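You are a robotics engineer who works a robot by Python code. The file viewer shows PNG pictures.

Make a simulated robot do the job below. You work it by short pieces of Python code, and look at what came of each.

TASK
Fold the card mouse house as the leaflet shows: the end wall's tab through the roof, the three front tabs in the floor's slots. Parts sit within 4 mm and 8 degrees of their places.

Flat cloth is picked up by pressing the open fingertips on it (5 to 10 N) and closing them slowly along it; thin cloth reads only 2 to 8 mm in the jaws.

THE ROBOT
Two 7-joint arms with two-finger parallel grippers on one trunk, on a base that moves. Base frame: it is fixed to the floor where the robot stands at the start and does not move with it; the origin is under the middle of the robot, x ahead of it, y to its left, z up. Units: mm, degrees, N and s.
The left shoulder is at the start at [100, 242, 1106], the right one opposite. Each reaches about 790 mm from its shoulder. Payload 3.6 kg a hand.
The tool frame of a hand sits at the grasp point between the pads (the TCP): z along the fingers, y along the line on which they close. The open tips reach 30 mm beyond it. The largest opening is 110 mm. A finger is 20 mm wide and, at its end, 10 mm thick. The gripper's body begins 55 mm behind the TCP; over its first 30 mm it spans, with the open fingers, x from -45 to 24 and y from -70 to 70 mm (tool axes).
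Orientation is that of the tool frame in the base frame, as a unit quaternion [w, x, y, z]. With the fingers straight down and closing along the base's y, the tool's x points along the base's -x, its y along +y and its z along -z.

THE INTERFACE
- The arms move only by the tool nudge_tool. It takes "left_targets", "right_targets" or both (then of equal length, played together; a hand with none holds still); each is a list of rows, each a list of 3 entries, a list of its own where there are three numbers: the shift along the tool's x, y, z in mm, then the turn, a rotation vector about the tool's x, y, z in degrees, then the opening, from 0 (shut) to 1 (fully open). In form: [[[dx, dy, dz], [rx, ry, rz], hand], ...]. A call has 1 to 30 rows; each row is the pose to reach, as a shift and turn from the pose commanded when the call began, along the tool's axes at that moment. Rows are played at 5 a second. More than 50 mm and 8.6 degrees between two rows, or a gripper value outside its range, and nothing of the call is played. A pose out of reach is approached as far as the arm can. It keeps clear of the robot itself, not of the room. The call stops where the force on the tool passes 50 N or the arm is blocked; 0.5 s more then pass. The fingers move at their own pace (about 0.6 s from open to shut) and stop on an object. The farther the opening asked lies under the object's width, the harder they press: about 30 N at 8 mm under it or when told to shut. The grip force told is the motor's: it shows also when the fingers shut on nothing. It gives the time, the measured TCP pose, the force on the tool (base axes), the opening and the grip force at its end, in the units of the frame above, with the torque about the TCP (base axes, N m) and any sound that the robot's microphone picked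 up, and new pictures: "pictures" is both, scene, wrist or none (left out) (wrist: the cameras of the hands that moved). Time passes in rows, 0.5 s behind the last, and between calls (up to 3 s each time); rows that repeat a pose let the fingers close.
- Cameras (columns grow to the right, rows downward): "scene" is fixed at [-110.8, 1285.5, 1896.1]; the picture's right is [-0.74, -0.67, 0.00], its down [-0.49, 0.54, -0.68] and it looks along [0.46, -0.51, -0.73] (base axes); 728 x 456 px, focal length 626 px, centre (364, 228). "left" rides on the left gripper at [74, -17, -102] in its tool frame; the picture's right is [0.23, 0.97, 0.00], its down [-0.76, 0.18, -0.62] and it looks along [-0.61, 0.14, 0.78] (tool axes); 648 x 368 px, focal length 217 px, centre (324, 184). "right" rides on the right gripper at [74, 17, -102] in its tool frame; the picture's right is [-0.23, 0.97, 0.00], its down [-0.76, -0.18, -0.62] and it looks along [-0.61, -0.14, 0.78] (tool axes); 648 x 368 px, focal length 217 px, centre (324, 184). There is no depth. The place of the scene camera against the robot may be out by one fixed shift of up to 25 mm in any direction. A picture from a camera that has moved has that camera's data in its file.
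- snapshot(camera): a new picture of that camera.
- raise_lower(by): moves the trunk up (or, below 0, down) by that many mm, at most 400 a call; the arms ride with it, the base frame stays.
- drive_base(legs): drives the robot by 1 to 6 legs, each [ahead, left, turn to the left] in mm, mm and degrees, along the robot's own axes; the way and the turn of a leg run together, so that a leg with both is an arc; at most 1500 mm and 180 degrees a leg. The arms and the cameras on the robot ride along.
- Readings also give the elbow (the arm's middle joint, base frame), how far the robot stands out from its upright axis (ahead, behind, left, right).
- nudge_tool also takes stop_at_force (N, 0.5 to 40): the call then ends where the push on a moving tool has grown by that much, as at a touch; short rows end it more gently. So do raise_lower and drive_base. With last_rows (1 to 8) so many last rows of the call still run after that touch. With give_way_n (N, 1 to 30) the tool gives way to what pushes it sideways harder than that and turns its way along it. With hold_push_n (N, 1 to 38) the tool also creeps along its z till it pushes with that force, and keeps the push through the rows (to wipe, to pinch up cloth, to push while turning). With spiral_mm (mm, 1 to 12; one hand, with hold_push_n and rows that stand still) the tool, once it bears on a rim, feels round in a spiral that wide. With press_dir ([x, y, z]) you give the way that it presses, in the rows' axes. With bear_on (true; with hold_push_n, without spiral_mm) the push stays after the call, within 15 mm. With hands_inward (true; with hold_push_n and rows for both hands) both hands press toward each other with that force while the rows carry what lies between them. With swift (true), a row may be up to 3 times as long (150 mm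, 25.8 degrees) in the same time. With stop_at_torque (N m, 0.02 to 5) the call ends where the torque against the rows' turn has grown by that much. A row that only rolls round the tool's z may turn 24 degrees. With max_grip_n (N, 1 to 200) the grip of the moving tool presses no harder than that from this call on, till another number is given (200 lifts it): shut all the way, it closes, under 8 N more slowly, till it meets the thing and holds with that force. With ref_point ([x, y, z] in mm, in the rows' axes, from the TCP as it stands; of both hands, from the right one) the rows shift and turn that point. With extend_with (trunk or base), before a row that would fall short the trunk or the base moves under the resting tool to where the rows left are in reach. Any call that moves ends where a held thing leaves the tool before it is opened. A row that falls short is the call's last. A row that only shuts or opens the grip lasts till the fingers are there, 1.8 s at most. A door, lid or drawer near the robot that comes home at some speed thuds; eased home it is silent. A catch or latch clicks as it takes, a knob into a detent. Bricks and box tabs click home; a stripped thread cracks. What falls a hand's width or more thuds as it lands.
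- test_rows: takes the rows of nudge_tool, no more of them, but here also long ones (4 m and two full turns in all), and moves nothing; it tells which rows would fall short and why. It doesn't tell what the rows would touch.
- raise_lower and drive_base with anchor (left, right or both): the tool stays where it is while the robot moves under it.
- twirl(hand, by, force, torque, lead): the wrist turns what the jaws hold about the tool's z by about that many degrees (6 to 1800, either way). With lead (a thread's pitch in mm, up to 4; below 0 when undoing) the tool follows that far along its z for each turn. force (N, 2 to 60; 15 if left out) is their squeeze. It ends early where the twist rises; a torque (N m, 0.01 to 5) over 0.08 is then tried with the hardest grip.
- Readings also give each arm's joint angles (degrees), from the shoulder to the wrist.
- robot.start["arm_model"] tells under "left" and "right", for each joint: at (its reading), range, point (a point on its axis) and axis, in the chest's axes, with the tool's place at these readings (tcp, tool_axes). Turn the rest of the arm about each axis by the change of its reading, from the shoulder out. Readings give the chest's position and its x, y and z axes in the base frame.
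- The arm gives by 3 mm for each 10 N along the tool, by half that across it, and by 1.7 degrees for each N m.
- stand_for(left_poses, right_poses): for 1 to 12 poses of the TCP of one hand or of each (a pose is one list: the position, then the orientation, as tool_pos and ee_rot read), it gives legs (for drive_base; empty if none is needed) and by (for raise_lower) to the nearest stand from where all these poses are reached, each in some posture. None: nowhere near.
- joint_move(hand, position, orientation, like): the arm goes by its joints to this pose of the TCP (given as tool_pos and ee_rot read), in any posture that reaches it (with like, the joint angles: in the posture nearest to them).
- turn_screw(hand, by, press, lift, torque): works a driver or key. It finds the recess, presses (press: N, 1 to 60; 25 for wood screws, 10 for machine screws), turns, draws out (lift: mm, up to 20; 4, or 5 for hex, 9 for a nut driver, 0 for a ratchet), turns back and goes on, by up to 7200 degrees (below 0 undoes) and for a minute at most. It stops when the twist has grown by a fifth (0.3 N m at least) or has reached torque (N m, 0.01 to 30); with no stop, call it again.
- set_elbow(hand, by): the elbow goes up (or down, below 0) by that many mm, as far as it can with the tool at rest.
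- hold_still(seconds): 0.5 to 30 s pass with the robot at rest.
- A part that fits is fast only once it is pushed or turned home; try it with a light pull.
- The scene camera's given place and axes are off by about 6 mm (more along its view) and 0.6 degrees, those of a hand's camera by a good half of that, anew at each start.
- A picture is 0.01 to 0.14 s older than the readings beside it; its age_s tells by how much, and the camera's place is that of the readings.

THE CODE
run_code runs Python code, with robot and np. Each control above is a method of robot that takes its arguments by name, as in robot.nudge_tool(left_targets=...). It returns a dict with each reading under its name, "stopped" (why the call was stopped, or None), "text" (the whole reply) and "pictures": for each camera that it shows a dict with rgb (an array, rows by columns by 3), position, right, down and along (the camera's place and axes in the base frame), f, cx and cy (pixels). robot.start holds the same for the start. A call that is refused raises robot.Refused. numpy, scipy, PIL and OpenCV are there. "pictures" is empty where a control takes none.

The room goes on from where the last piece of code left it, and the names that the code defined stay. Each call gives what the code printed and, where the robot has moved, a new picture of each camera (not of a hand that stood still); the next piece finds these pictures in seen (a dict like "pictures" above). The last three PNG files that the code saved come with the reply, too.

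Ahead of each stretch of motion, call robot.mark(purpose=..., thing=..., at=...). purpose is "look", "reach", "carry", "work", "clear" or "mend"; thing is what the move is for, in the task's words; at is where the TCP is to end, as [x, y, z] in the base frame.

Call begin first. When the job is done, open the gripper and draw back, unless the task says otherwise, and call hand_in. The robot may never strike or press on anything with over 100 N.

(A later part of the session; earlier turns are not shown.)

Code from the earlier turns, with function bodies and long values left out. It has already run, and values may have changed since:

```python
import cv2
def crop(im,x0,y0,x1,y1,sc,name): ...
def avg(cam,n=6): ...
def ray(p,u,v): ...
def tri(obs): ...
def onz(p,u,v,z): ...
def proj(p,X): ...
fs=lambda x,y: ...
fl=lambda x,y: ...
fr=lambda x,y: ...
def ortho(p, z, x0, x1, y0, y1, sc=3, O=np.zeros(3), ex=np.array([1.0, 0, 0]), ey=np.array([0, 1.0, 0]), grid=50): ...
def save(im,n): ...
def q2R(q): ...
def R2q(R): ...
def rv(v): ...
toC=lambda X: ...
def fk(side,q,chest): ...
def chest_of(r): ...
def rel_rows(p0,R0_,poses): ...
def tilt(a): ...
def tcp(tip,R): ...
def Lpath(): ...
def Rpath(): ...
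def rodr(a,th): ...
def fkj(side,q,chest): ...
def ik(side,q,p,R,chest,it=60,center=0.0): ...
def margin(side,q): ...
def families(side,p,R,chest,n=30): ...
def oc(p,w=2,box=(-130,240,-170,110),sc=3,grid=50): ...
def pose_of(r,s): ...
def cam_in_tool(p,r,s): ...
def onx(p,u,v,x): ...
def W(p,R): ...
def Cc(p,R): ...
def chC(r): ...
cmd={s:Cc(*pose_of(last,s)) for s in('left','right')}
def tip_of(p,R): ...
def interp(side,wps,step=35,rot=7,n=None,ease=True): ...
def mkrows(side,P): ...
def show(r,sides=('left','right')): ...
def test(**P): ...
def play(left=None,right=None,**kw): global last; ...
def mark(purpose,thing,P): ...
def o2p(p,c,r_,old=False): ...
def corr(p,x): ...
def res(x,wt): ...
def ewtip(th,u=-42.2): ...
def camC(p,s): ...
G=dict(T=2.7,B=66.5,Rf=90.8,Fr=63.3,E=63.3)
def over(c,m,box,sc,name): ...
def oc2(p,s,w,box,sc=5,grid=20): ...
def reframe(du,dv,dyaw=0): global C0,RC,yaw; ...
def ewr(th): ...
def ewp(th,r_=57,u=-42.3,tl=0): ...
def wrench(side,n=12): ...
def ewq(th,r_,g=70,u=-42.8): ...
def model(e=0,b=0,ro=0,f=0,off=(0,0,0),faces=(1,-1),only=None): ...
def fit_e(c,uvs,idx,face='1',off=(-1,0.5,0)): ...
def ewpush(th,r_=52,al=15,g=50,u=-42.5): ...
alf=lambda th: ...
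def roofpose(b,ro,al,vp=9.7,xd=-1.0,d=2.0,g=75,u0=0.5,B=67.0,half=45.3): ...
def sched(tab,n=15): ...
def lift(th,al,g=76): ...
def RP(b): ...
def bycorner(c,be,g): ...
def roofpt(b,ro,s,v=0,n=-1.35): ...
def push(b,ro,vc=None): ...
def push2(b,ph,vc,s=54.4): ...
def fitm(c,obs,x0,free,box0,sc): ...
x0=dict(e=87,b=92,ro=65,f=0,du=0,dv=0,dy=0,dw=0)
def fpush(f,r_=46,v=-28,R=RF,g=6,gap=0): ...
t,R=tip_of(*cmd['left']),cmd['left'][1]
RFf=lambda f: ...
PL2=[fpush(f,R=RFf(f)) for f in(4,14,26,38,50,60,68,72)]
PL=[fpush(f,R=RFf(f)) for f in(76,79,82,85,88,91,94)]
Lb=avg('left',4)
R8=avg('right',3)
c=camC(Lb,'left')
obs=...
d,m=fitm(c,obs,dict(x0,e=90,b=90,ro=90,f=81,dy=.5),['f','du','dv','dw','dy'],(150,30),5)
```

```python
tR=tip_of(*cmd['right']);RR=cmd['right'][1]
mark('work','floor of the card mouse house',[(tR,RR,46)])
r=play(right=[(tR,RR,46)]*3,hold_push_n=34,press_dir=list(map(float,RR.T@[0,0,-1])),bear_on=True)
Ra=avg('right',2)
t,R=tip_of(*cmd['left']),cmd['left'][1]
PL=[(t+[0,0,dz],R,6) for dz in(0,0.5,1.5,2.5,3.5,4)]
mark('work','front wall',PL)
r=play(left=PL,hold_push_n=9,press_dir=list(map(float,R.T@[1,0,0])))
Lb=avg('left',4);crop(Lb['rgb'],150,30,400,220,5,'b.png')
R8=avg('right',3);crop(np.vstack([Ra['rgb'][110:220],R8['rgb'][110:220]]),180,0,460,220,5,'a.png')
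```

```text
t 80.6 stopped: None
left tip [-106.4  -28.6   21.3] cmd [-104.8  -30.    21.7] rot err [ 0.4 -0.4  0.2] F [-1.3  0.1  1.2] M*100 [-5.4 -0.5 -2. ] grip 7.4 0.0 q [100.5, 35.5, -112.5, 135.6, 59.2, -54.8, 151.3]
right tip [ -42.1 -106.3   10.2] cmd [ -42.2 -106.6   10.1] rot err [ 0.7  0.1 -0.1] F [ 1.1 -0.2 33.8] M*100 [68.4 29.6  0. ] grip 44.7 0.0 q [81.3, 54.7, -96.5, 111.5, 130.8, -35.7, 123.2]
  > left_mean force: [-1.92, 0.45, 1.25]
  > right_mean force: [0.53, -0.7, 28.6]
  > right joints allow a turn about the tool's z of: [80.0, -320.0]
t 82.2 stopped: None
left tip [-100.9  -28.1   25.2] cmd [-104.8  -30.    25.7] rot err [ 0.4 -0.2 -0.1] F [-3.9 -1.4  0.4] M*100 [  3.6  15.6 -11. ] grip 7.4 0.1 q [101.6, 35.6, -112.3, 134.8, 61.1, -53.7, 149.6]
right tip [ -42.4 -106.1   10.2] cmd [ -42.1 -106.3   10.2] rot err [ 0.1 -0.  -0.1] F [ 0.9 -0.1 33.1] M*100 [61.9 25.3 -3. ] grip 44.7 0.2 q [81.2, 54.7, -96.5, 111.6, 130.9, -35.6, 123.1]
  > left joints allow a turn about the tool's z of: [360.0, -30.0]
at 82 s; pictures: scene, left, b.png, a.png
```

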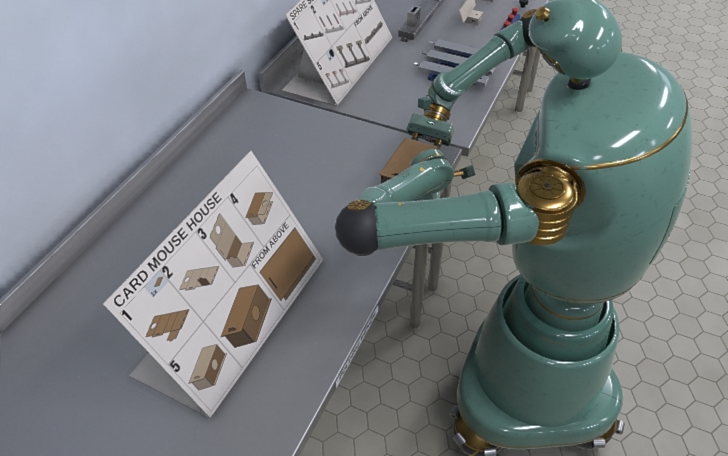

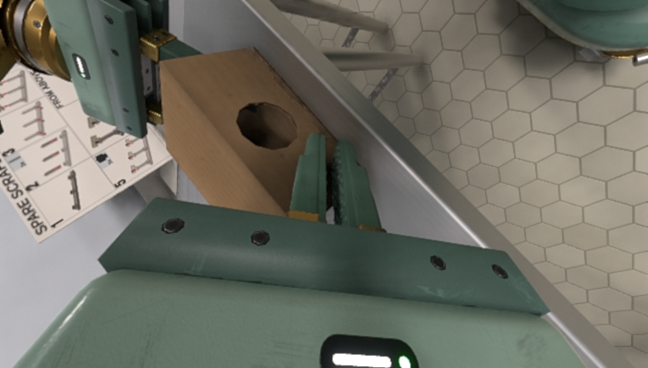

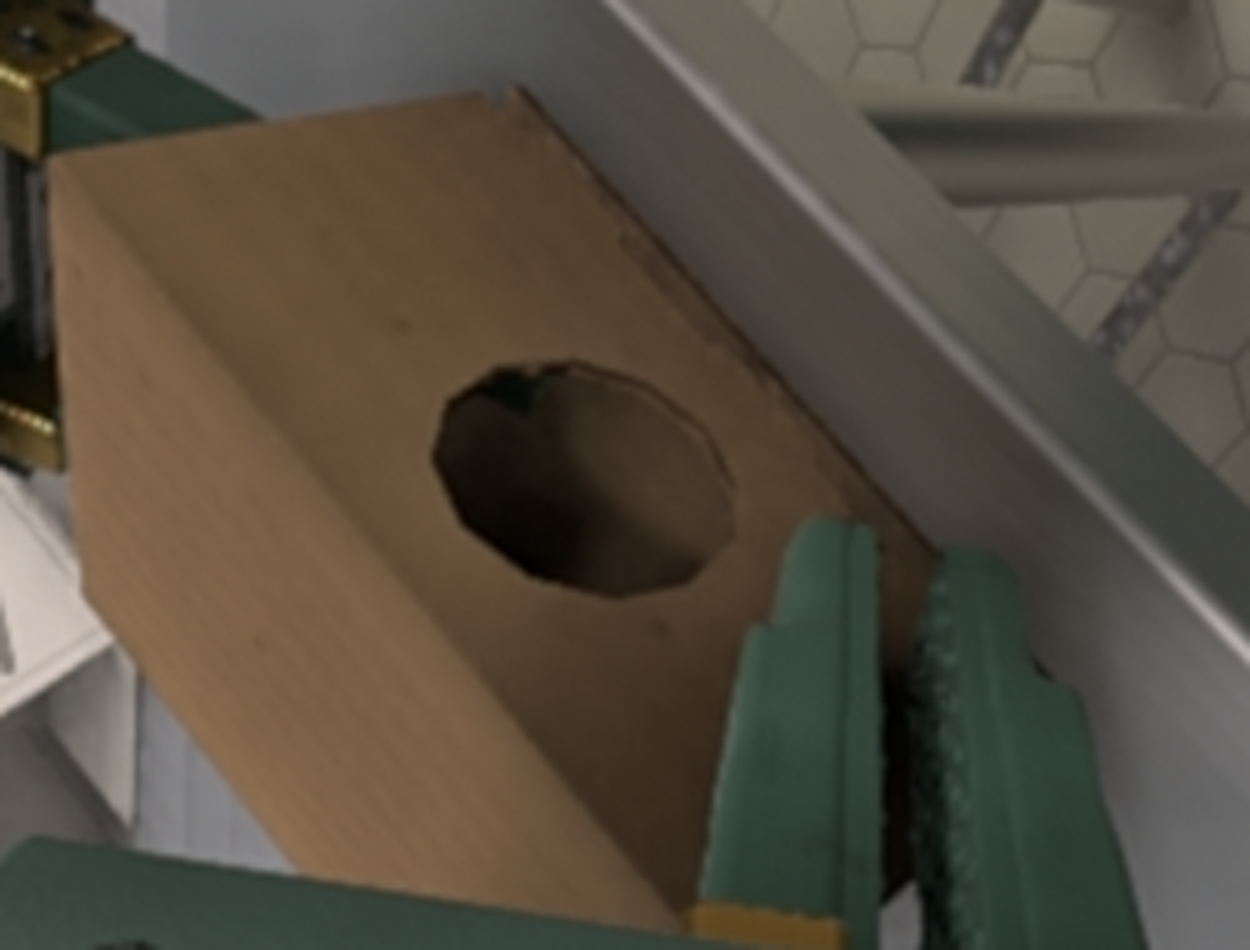

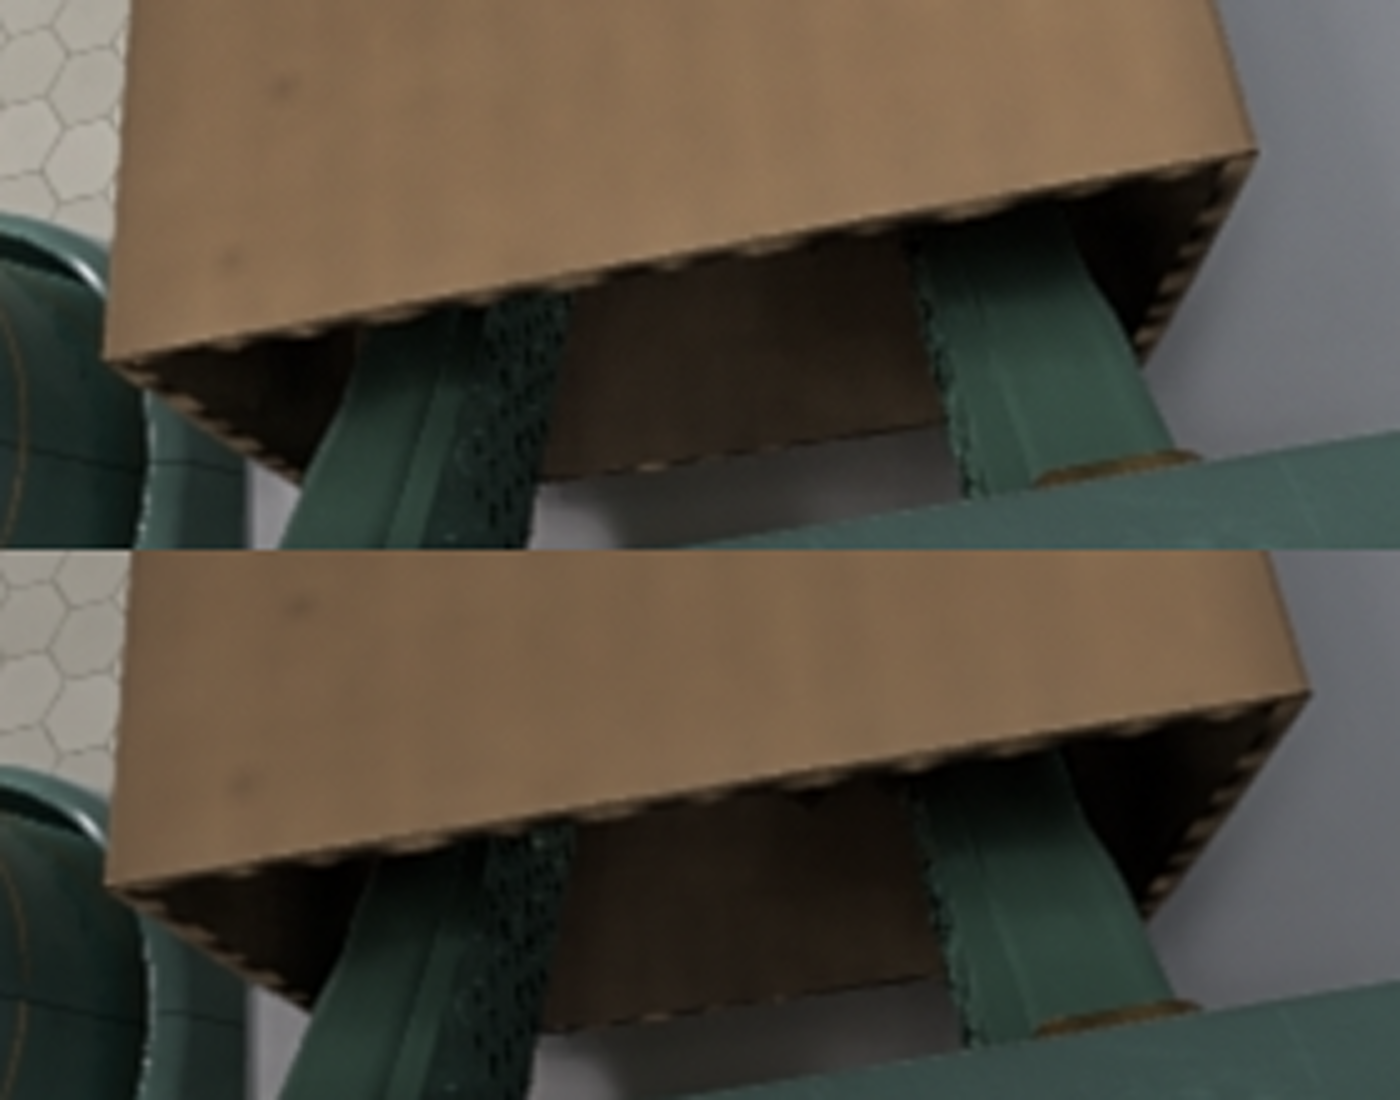

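```python
c=camC(Lb,'left');cR_=camC(R8,'right')
print('floor edge',[onz(c,150+x/5,30+y/5,2.7) for x,y in((513,90),(700,300),(930,556))])
print('floor right edge',[onz(cR_,180+x/5,110+(y-550)/5,2.7) for x,y in((545,1032),(935,972))])
obs=[('floor',2,(513,90)),('roof-1',2,(48,156)),('roof-1',3,(83,592)),('front-1',14,(480,91)),('front-1',12,(530,130)),('front-1',11,(625,228)),('front-1',8,(730,345)),('front-1',7,(817,443))]
d,m=fitm(c,obs,dict(x0,e=90,b=88,ro=89,f=85,dy=-2),['b','ro','f','du','dv','dw','dy'],(150,30),5)
over(c,m,(150,30,400,220),5,'b.png')
print(m['front1'][7],m['front-1'][7],m['s1'])
over(cR_,m,(180,100,460,230),5,'a.png')
im=cv2.resize(Lb['rgb'][40:150,230:350],None,fx=9,fy=9,interpolation=cv2.INTER_CUBIC);save(np.clip((im-30.)*2.6,0,255).astype(np.uint8),'c.png')
```

```text
floor edge [array([ -98.6, -138.6,    2.7]), array([-96.9, -90.2,   2.7]), array([-95.3, -34.1,   2.7])]
floor right edge [array([ -72.7, -141.1,    2.7]), array([ -19.5, -142.6,    2.7])]
{'e': 90.0, 'b': 88.6, 'ro': 88.6, 'f': 82.0, 'du': 7.1, 'dv': -4.1, 'dy': -2.0, 'dw': -1.6} [-0.2 -0.1 -0.5 -0.1  0.   0.6  0.6 -0.6  1.7  0.5 -0.3 -0.  -0.8 -0.3 -0.4  0.2 -0.8]
[-92.4 -59.7   3.8] [-95.1 -59.6   4.3] [[-80.8 -57.1   1.1]
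 [-85.4 -56.9   1.1]
 [-86.3 -84.9   1.1]
 [-81.7 -85.1   1.1]]
at 82 s; pictures: b.png, a.png, c.png
```

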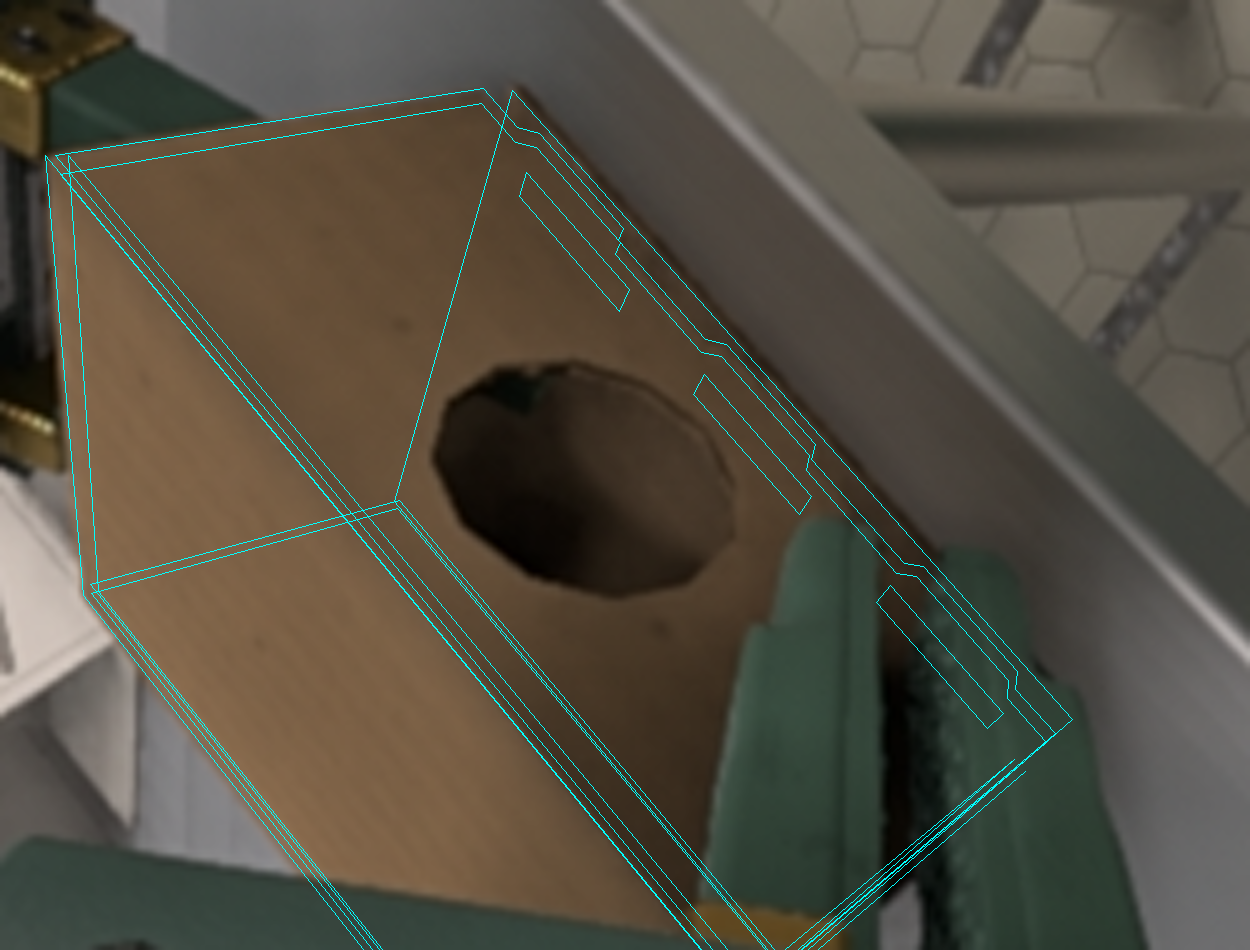

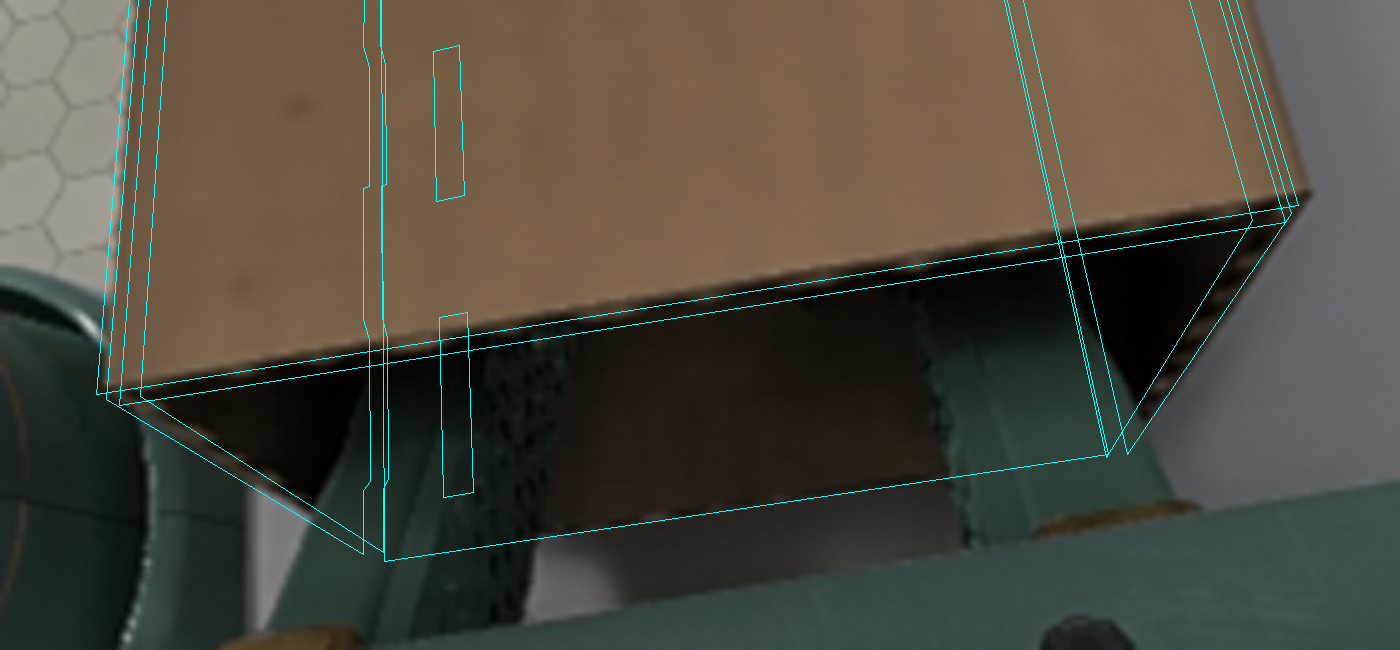

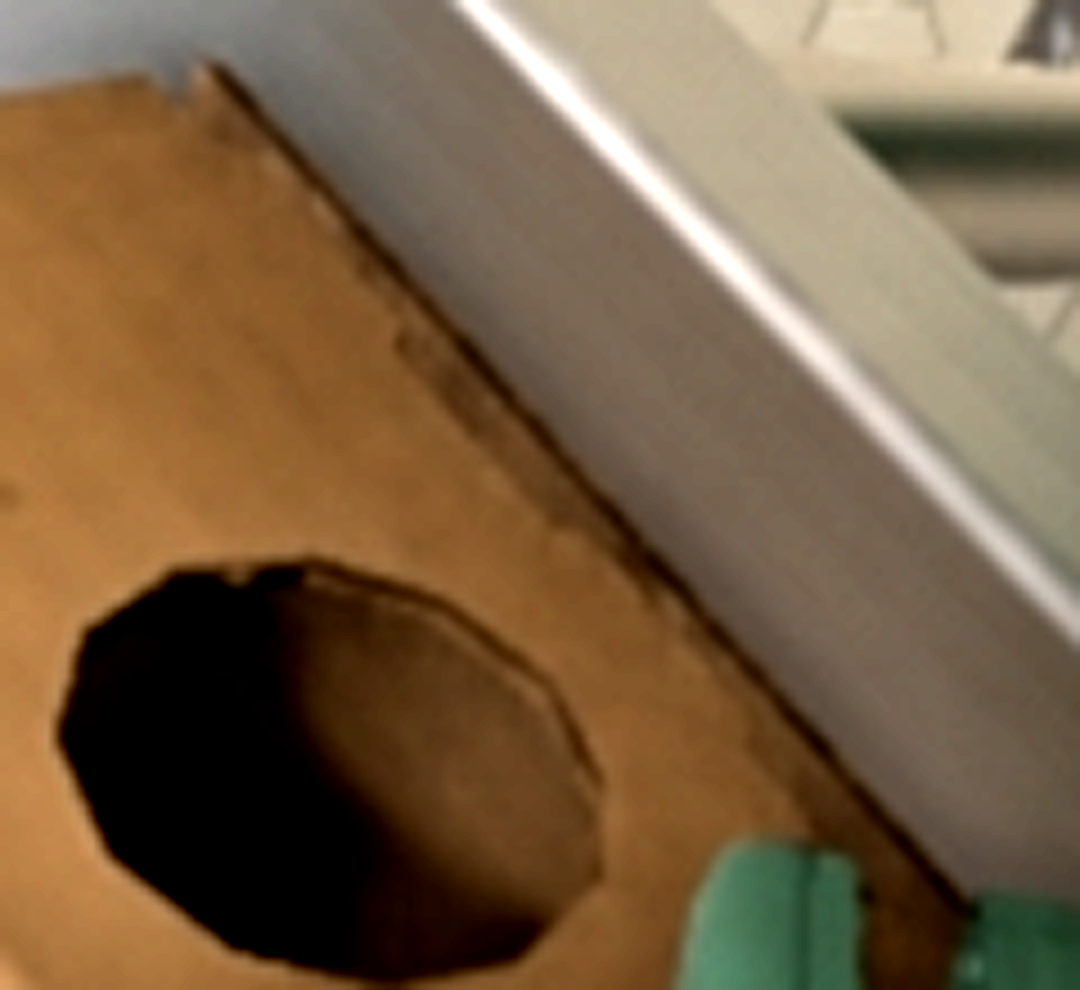

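```python
def enh(p,box,sc,name,lo=30,g=2.6):
    x0,y0,x1,y1=box;im=cv2.resize(p['rgb'][y0:y1,x0:x1],None,fx=sc,fy=sc,interpolation=cv2.INTER_CUBIC);save(np.clip((im-float(lo))*g,0,255).astype(np.uint8),name)
t,R=tip_of(*cmd['left']),cmd['left'][1]
PL=[(t+d_,R,6) for d_ in([1.5,0,-0.2],[3,0,-0.8],[4.2,0,-1.6])]
r=play(left=PL,stop_at_force=6)
Ra=R8;Lb=avg('left',6);enh(Lb,(150,30,400,220),5,'b.png',20,1.8);enh(Lb,(220,40,340,150),9,'c.png')
R8=avg('right',3);crop(np.vstack([Ra['rgb'][110:220],R8['rgb'][110:220]]),180,0,460,220,5,'a.png')
```

```text
t 83.3 stopped: None
left tip [-96.2 -29.8  23.2] cmd [-96.7 -28.1  23.6] rot err [-0.1 -0.1  0.2] F [-3.1 -1.   1.1] M*100 [-4.   7.5 -7. ] grip 7.6 0.7 q [101.6, 35.7, -112.4, 133.9, 61.4, -52.7, 148.2]
right tip [ -42.4 -106.1   10.2] cmd [ -42.1 -106.3   10.2] rot err [ 0.1 -0.  -0.1] F [ 1.2  0.9 32.7] M*100 [62.8 25.  -3. ] grip 44.7 0.0 q [81.2, 54.7, -96.5, 111.6, 130.8, -35.6, 123.1]
  > left joints allow a turn about the tool's z of: [360.0, -30.0]
at 83 s; pictures: scene, left, b.png, c.png, a.png
```

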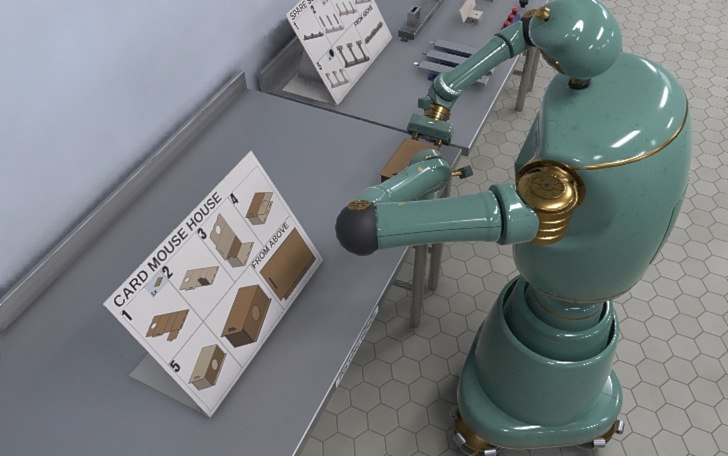

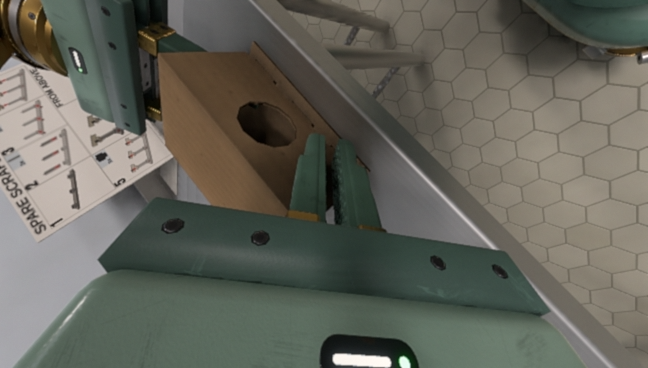

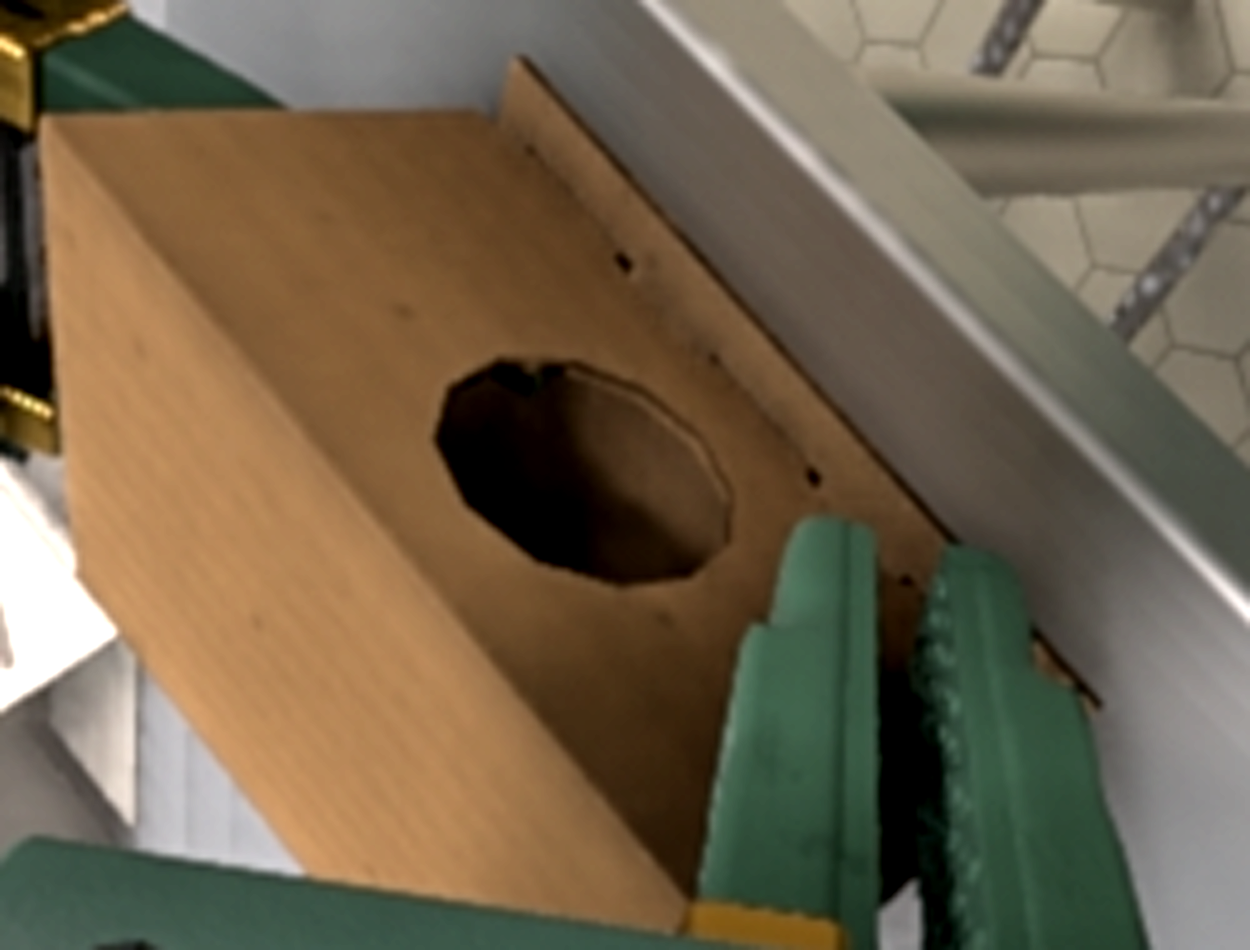

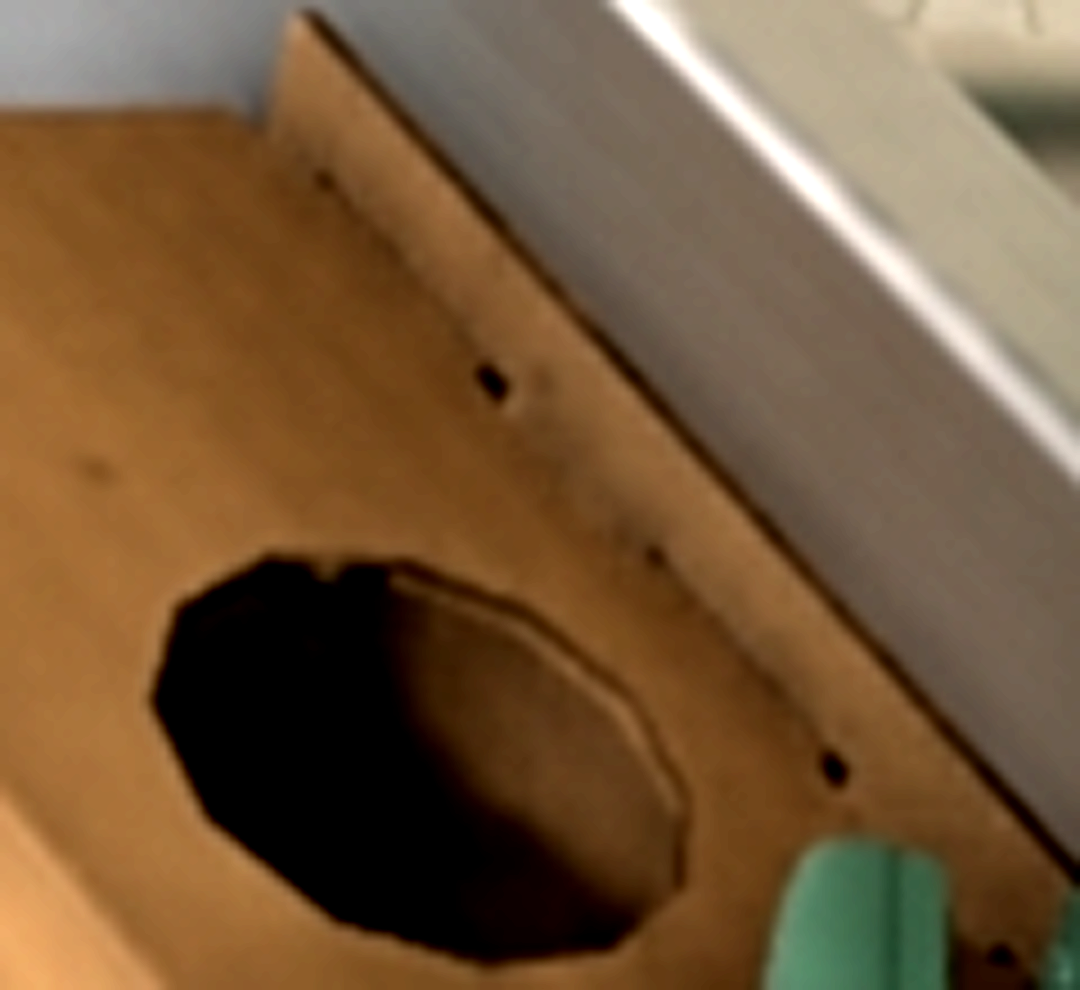

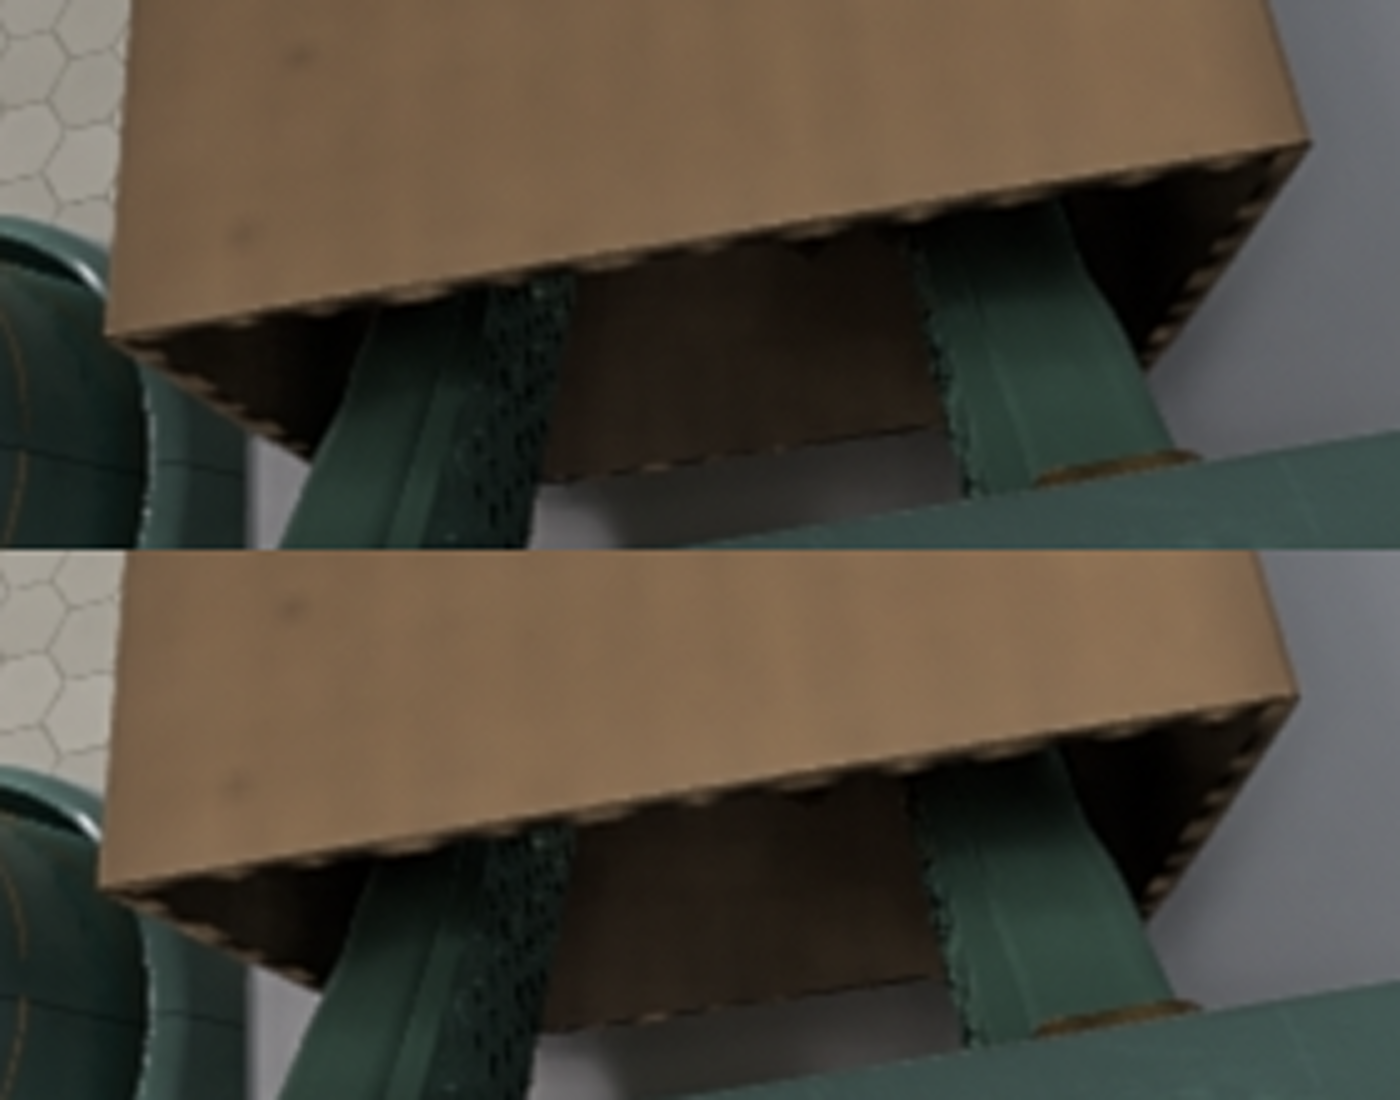

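```python
t,R=tip_of(*cmd['left']),cmd['left'][1]
PL=[(t+d_,R,6) for d_ in([0.8,0,-0.3],[0.9,0,-1.5],[0.6,0,-3],[0.2,0,-4.5])]
r=play(left=PL,stop_at_force=6)
Ra=R8;Lb=avg('left',6);enh(Lb,(150,30,400,220),5,'b.png',20,1.8);enh(Lb,(220,35,340,145),9,'c.png')
R8=avg('right',3);crop(np.vstack([Ra['rgb'][110:220],R8['rgb'][110:220]]),180,0,460,220,5,'a.png')
```

```text
t 84.4 stopped: None
left tip [-95.1 -29.6  19.4] cmd [-96.5 -28.1  19.1] rot err [-0.1 -0.2  0.3] F [-1.4  0.4  1.6] M*100 [-6.3 -0.2 -5. ] grip 7.6 0.0 q [100.6, 35.7, -112.4, 133.5, 60.4, -52.8, 148.4]
right tip [ -42.4 -106.1   10.2] cmd [ -42.1 -106.3   10.2] rot err [ 0.1 -0.  -0.1] F [ 0.2  0.  32.9] M*100 [66.6 27.   1. ] grip 44.7 0.1 q [81.2, 54.7, -96.5, 111.6, 130.8, -35.6, 123.1]
  > left joints allow a turn about the tool's z of: [360.0, -30.0]
at 84 s; pictures: scene, left, b.png, c.png, a.png
```

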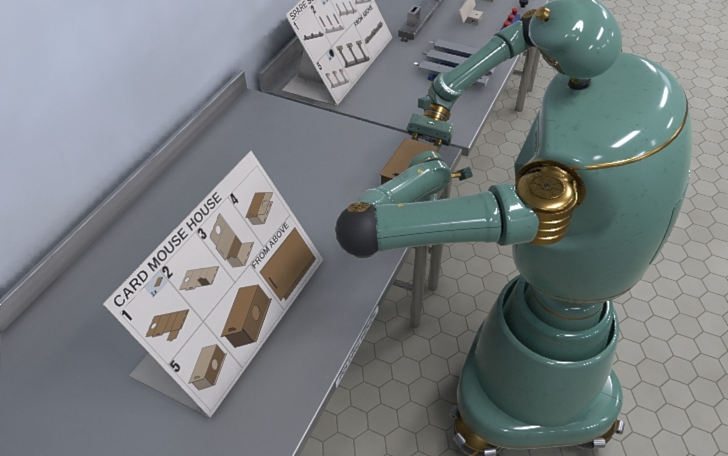

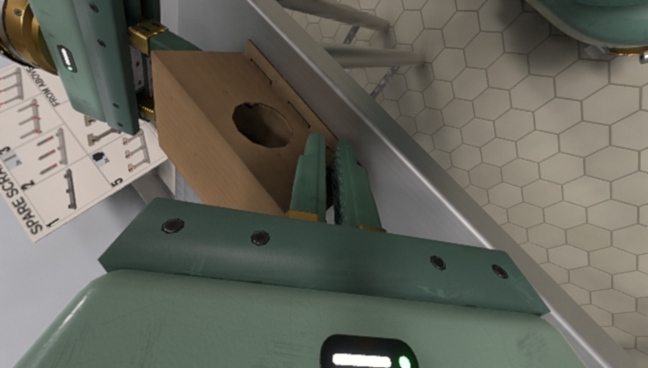

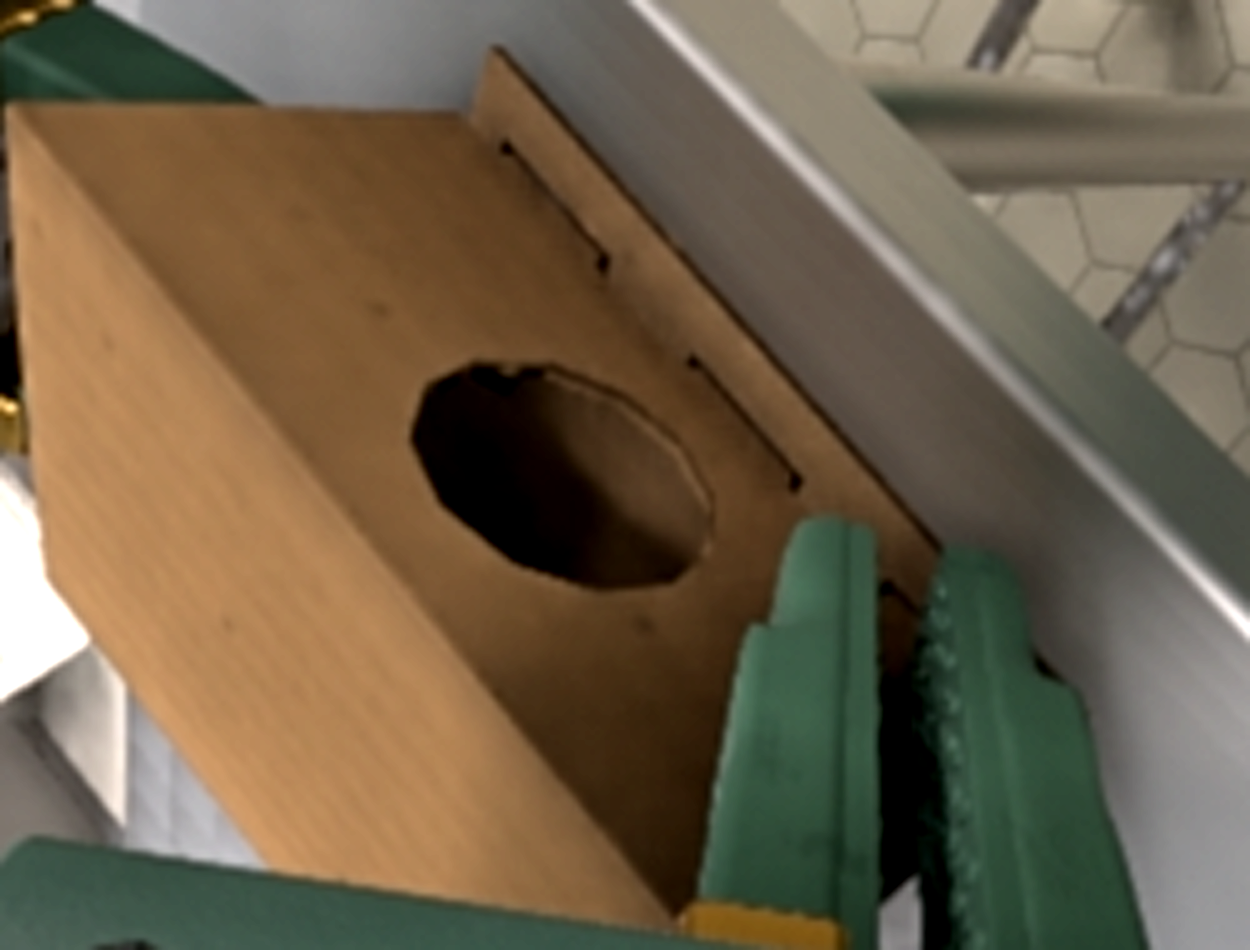

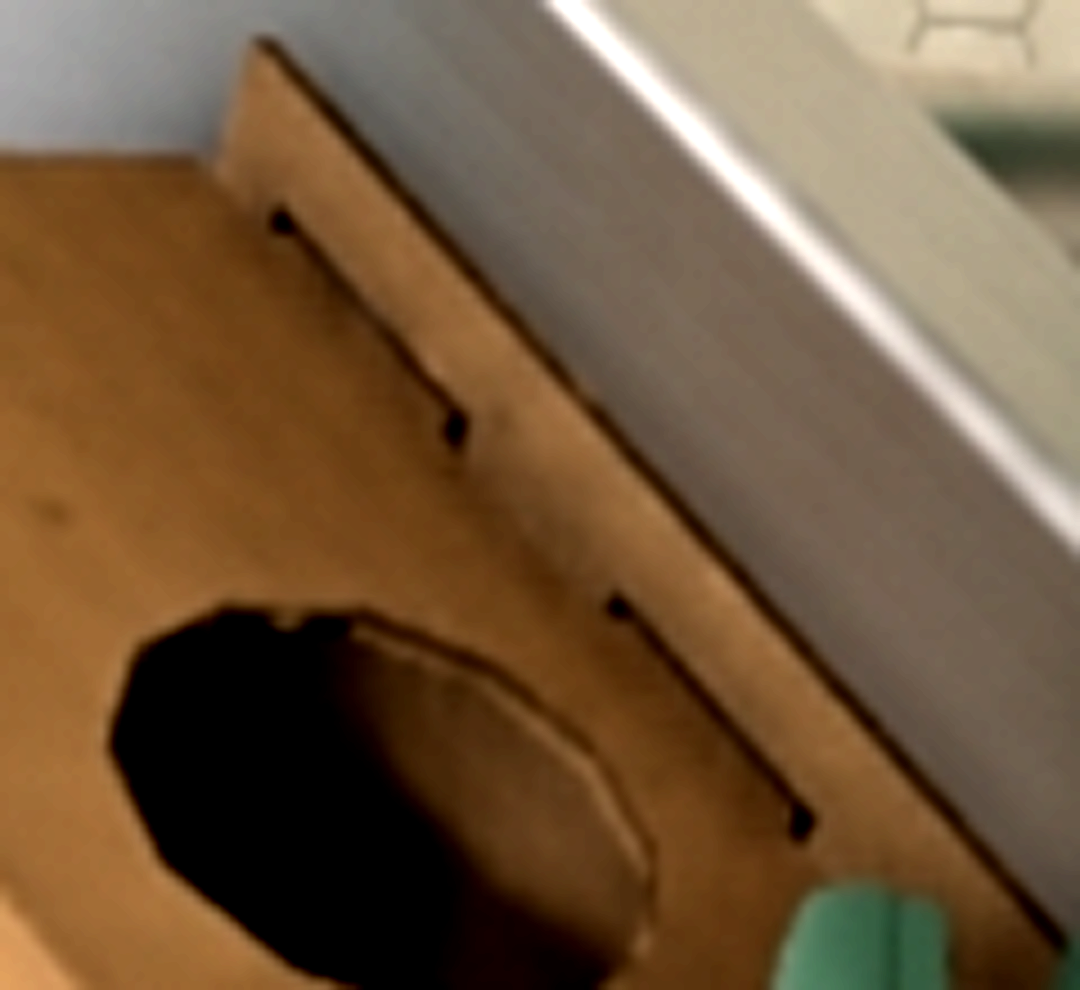

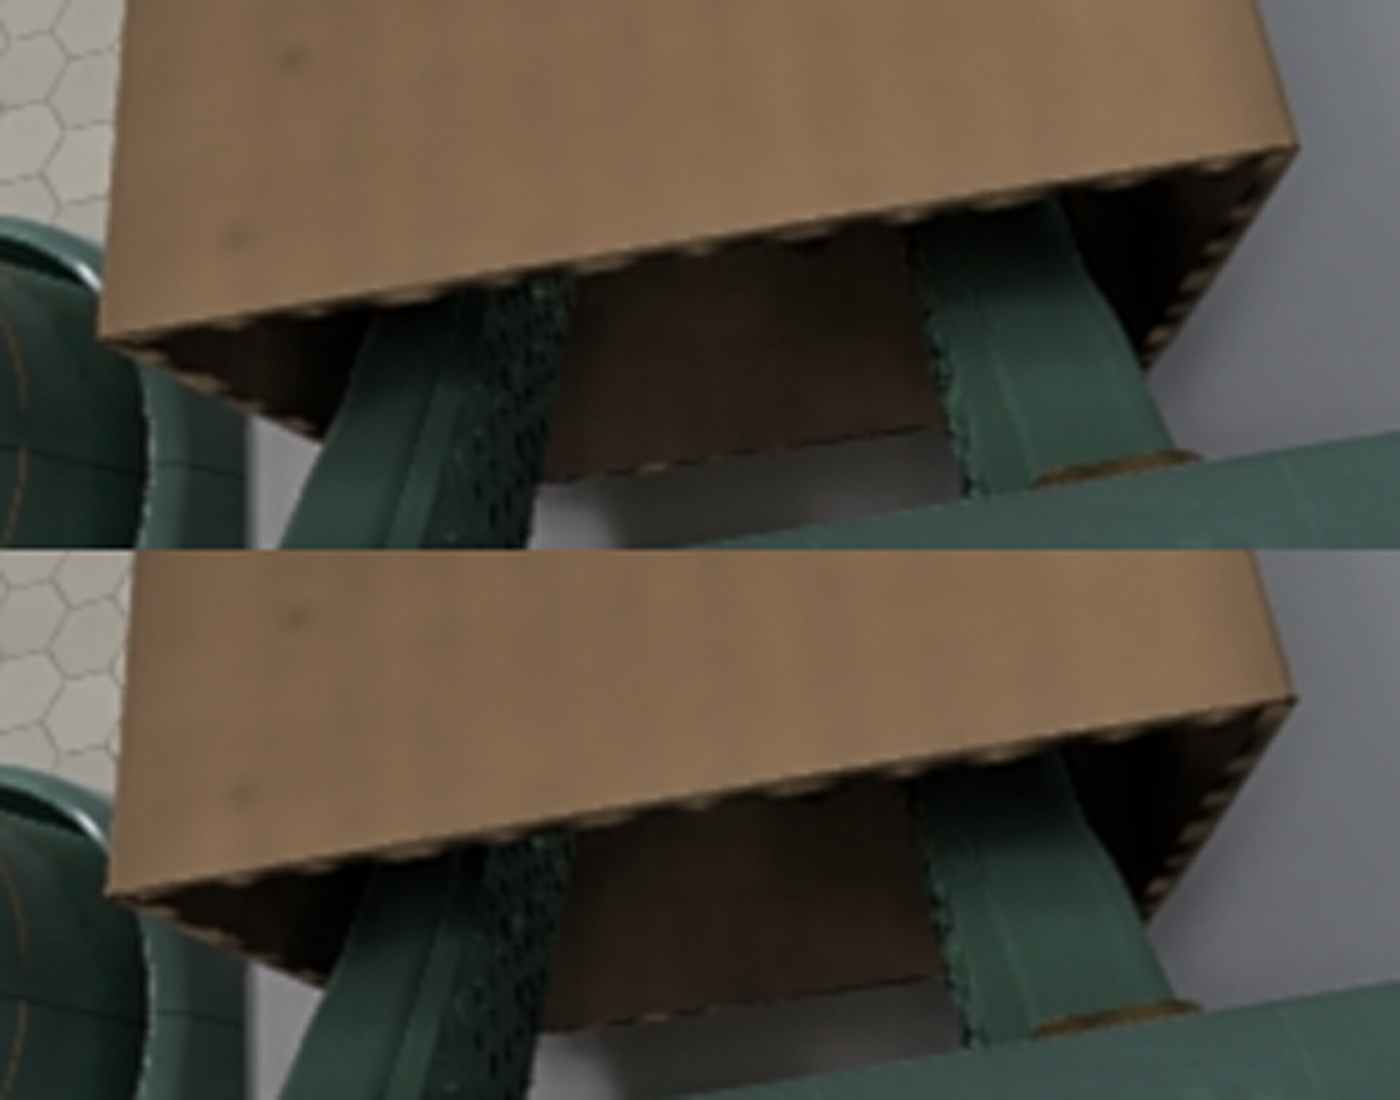

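```python
c=camC(Lb,'left');cR_=camC(R8,'right')
obs=[('floor',2,(493,48)),('s2',2,(507,141)),('s2',1,(608,258)),('s1',2,(693,354)),('s1',1,(802,479)),('roof-1',2,(6,102)),('roof-1',3,(48,575)),('front-1',14,(461,112))]
d,m=fitm(c,obs,dict(x0,e=90,b=88,ro=89,f=90,dy=-2),['b','ro','f','du','dv','dw','dy'],(150,30),5)
over(c,m,(150,30,400,220),5,'b.png')
print(m['front1'][7],m['front-1'][7],m['s1'])
# roof corners from the right camera, at the known right edge
def onv(p,u,v,vv):
    o,d_=ray(p,u,v);return o+d_*(vv-o[1])/d_[1]
for n,a,b in(('latched',(105,358),(1257,150)),('lifted',(105,334),(1308,142)),('before',(98,337),(1297,146)),('now',(106,343),(1295,149))):
    print(n,onv(cR_,180+a[0]/5,110+a[1]/5,-140.6),onv(cR_,180+b[0]/5,110+b[1]/5,-143.3))
```

```text
{'e': 90.0, 'b': 89.4, 'ro': 89.0, 'f': 91.1, 'du': 8.8, 'dv': -5.1, 'dy': -2.2, 'dw': -1.4} [-0.3  0.5 -0.1 -0.5  1.   0.6 -0.4 -0.7  0.1  0.  -0.1 -0.  -0.5  0.1  0.1  0.  -0.7]
[-79.9 -60.7   1.2] [-82.6 -60.6   1.2] [[-79.3 -57.7   1.3]
 [-83.9 -57.5   1.3]
 [-85.  -85.5   1.3]
 [-80.4 -85.7   1.3]]
latched [ -87.2 -140.6   67.8] [   3.9 -143.3   67.2]
lifted [ -83.8 -140.6   72. ] [   7.5 -143.3   66.8]
before [ -84.6 -140.6   71.8] [   6.8 -143.3   66.5]
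now [ -84.9 -140.6   70.4] [   6.8 -143.3   66.1]
at 84 s; pictures: b.png
```

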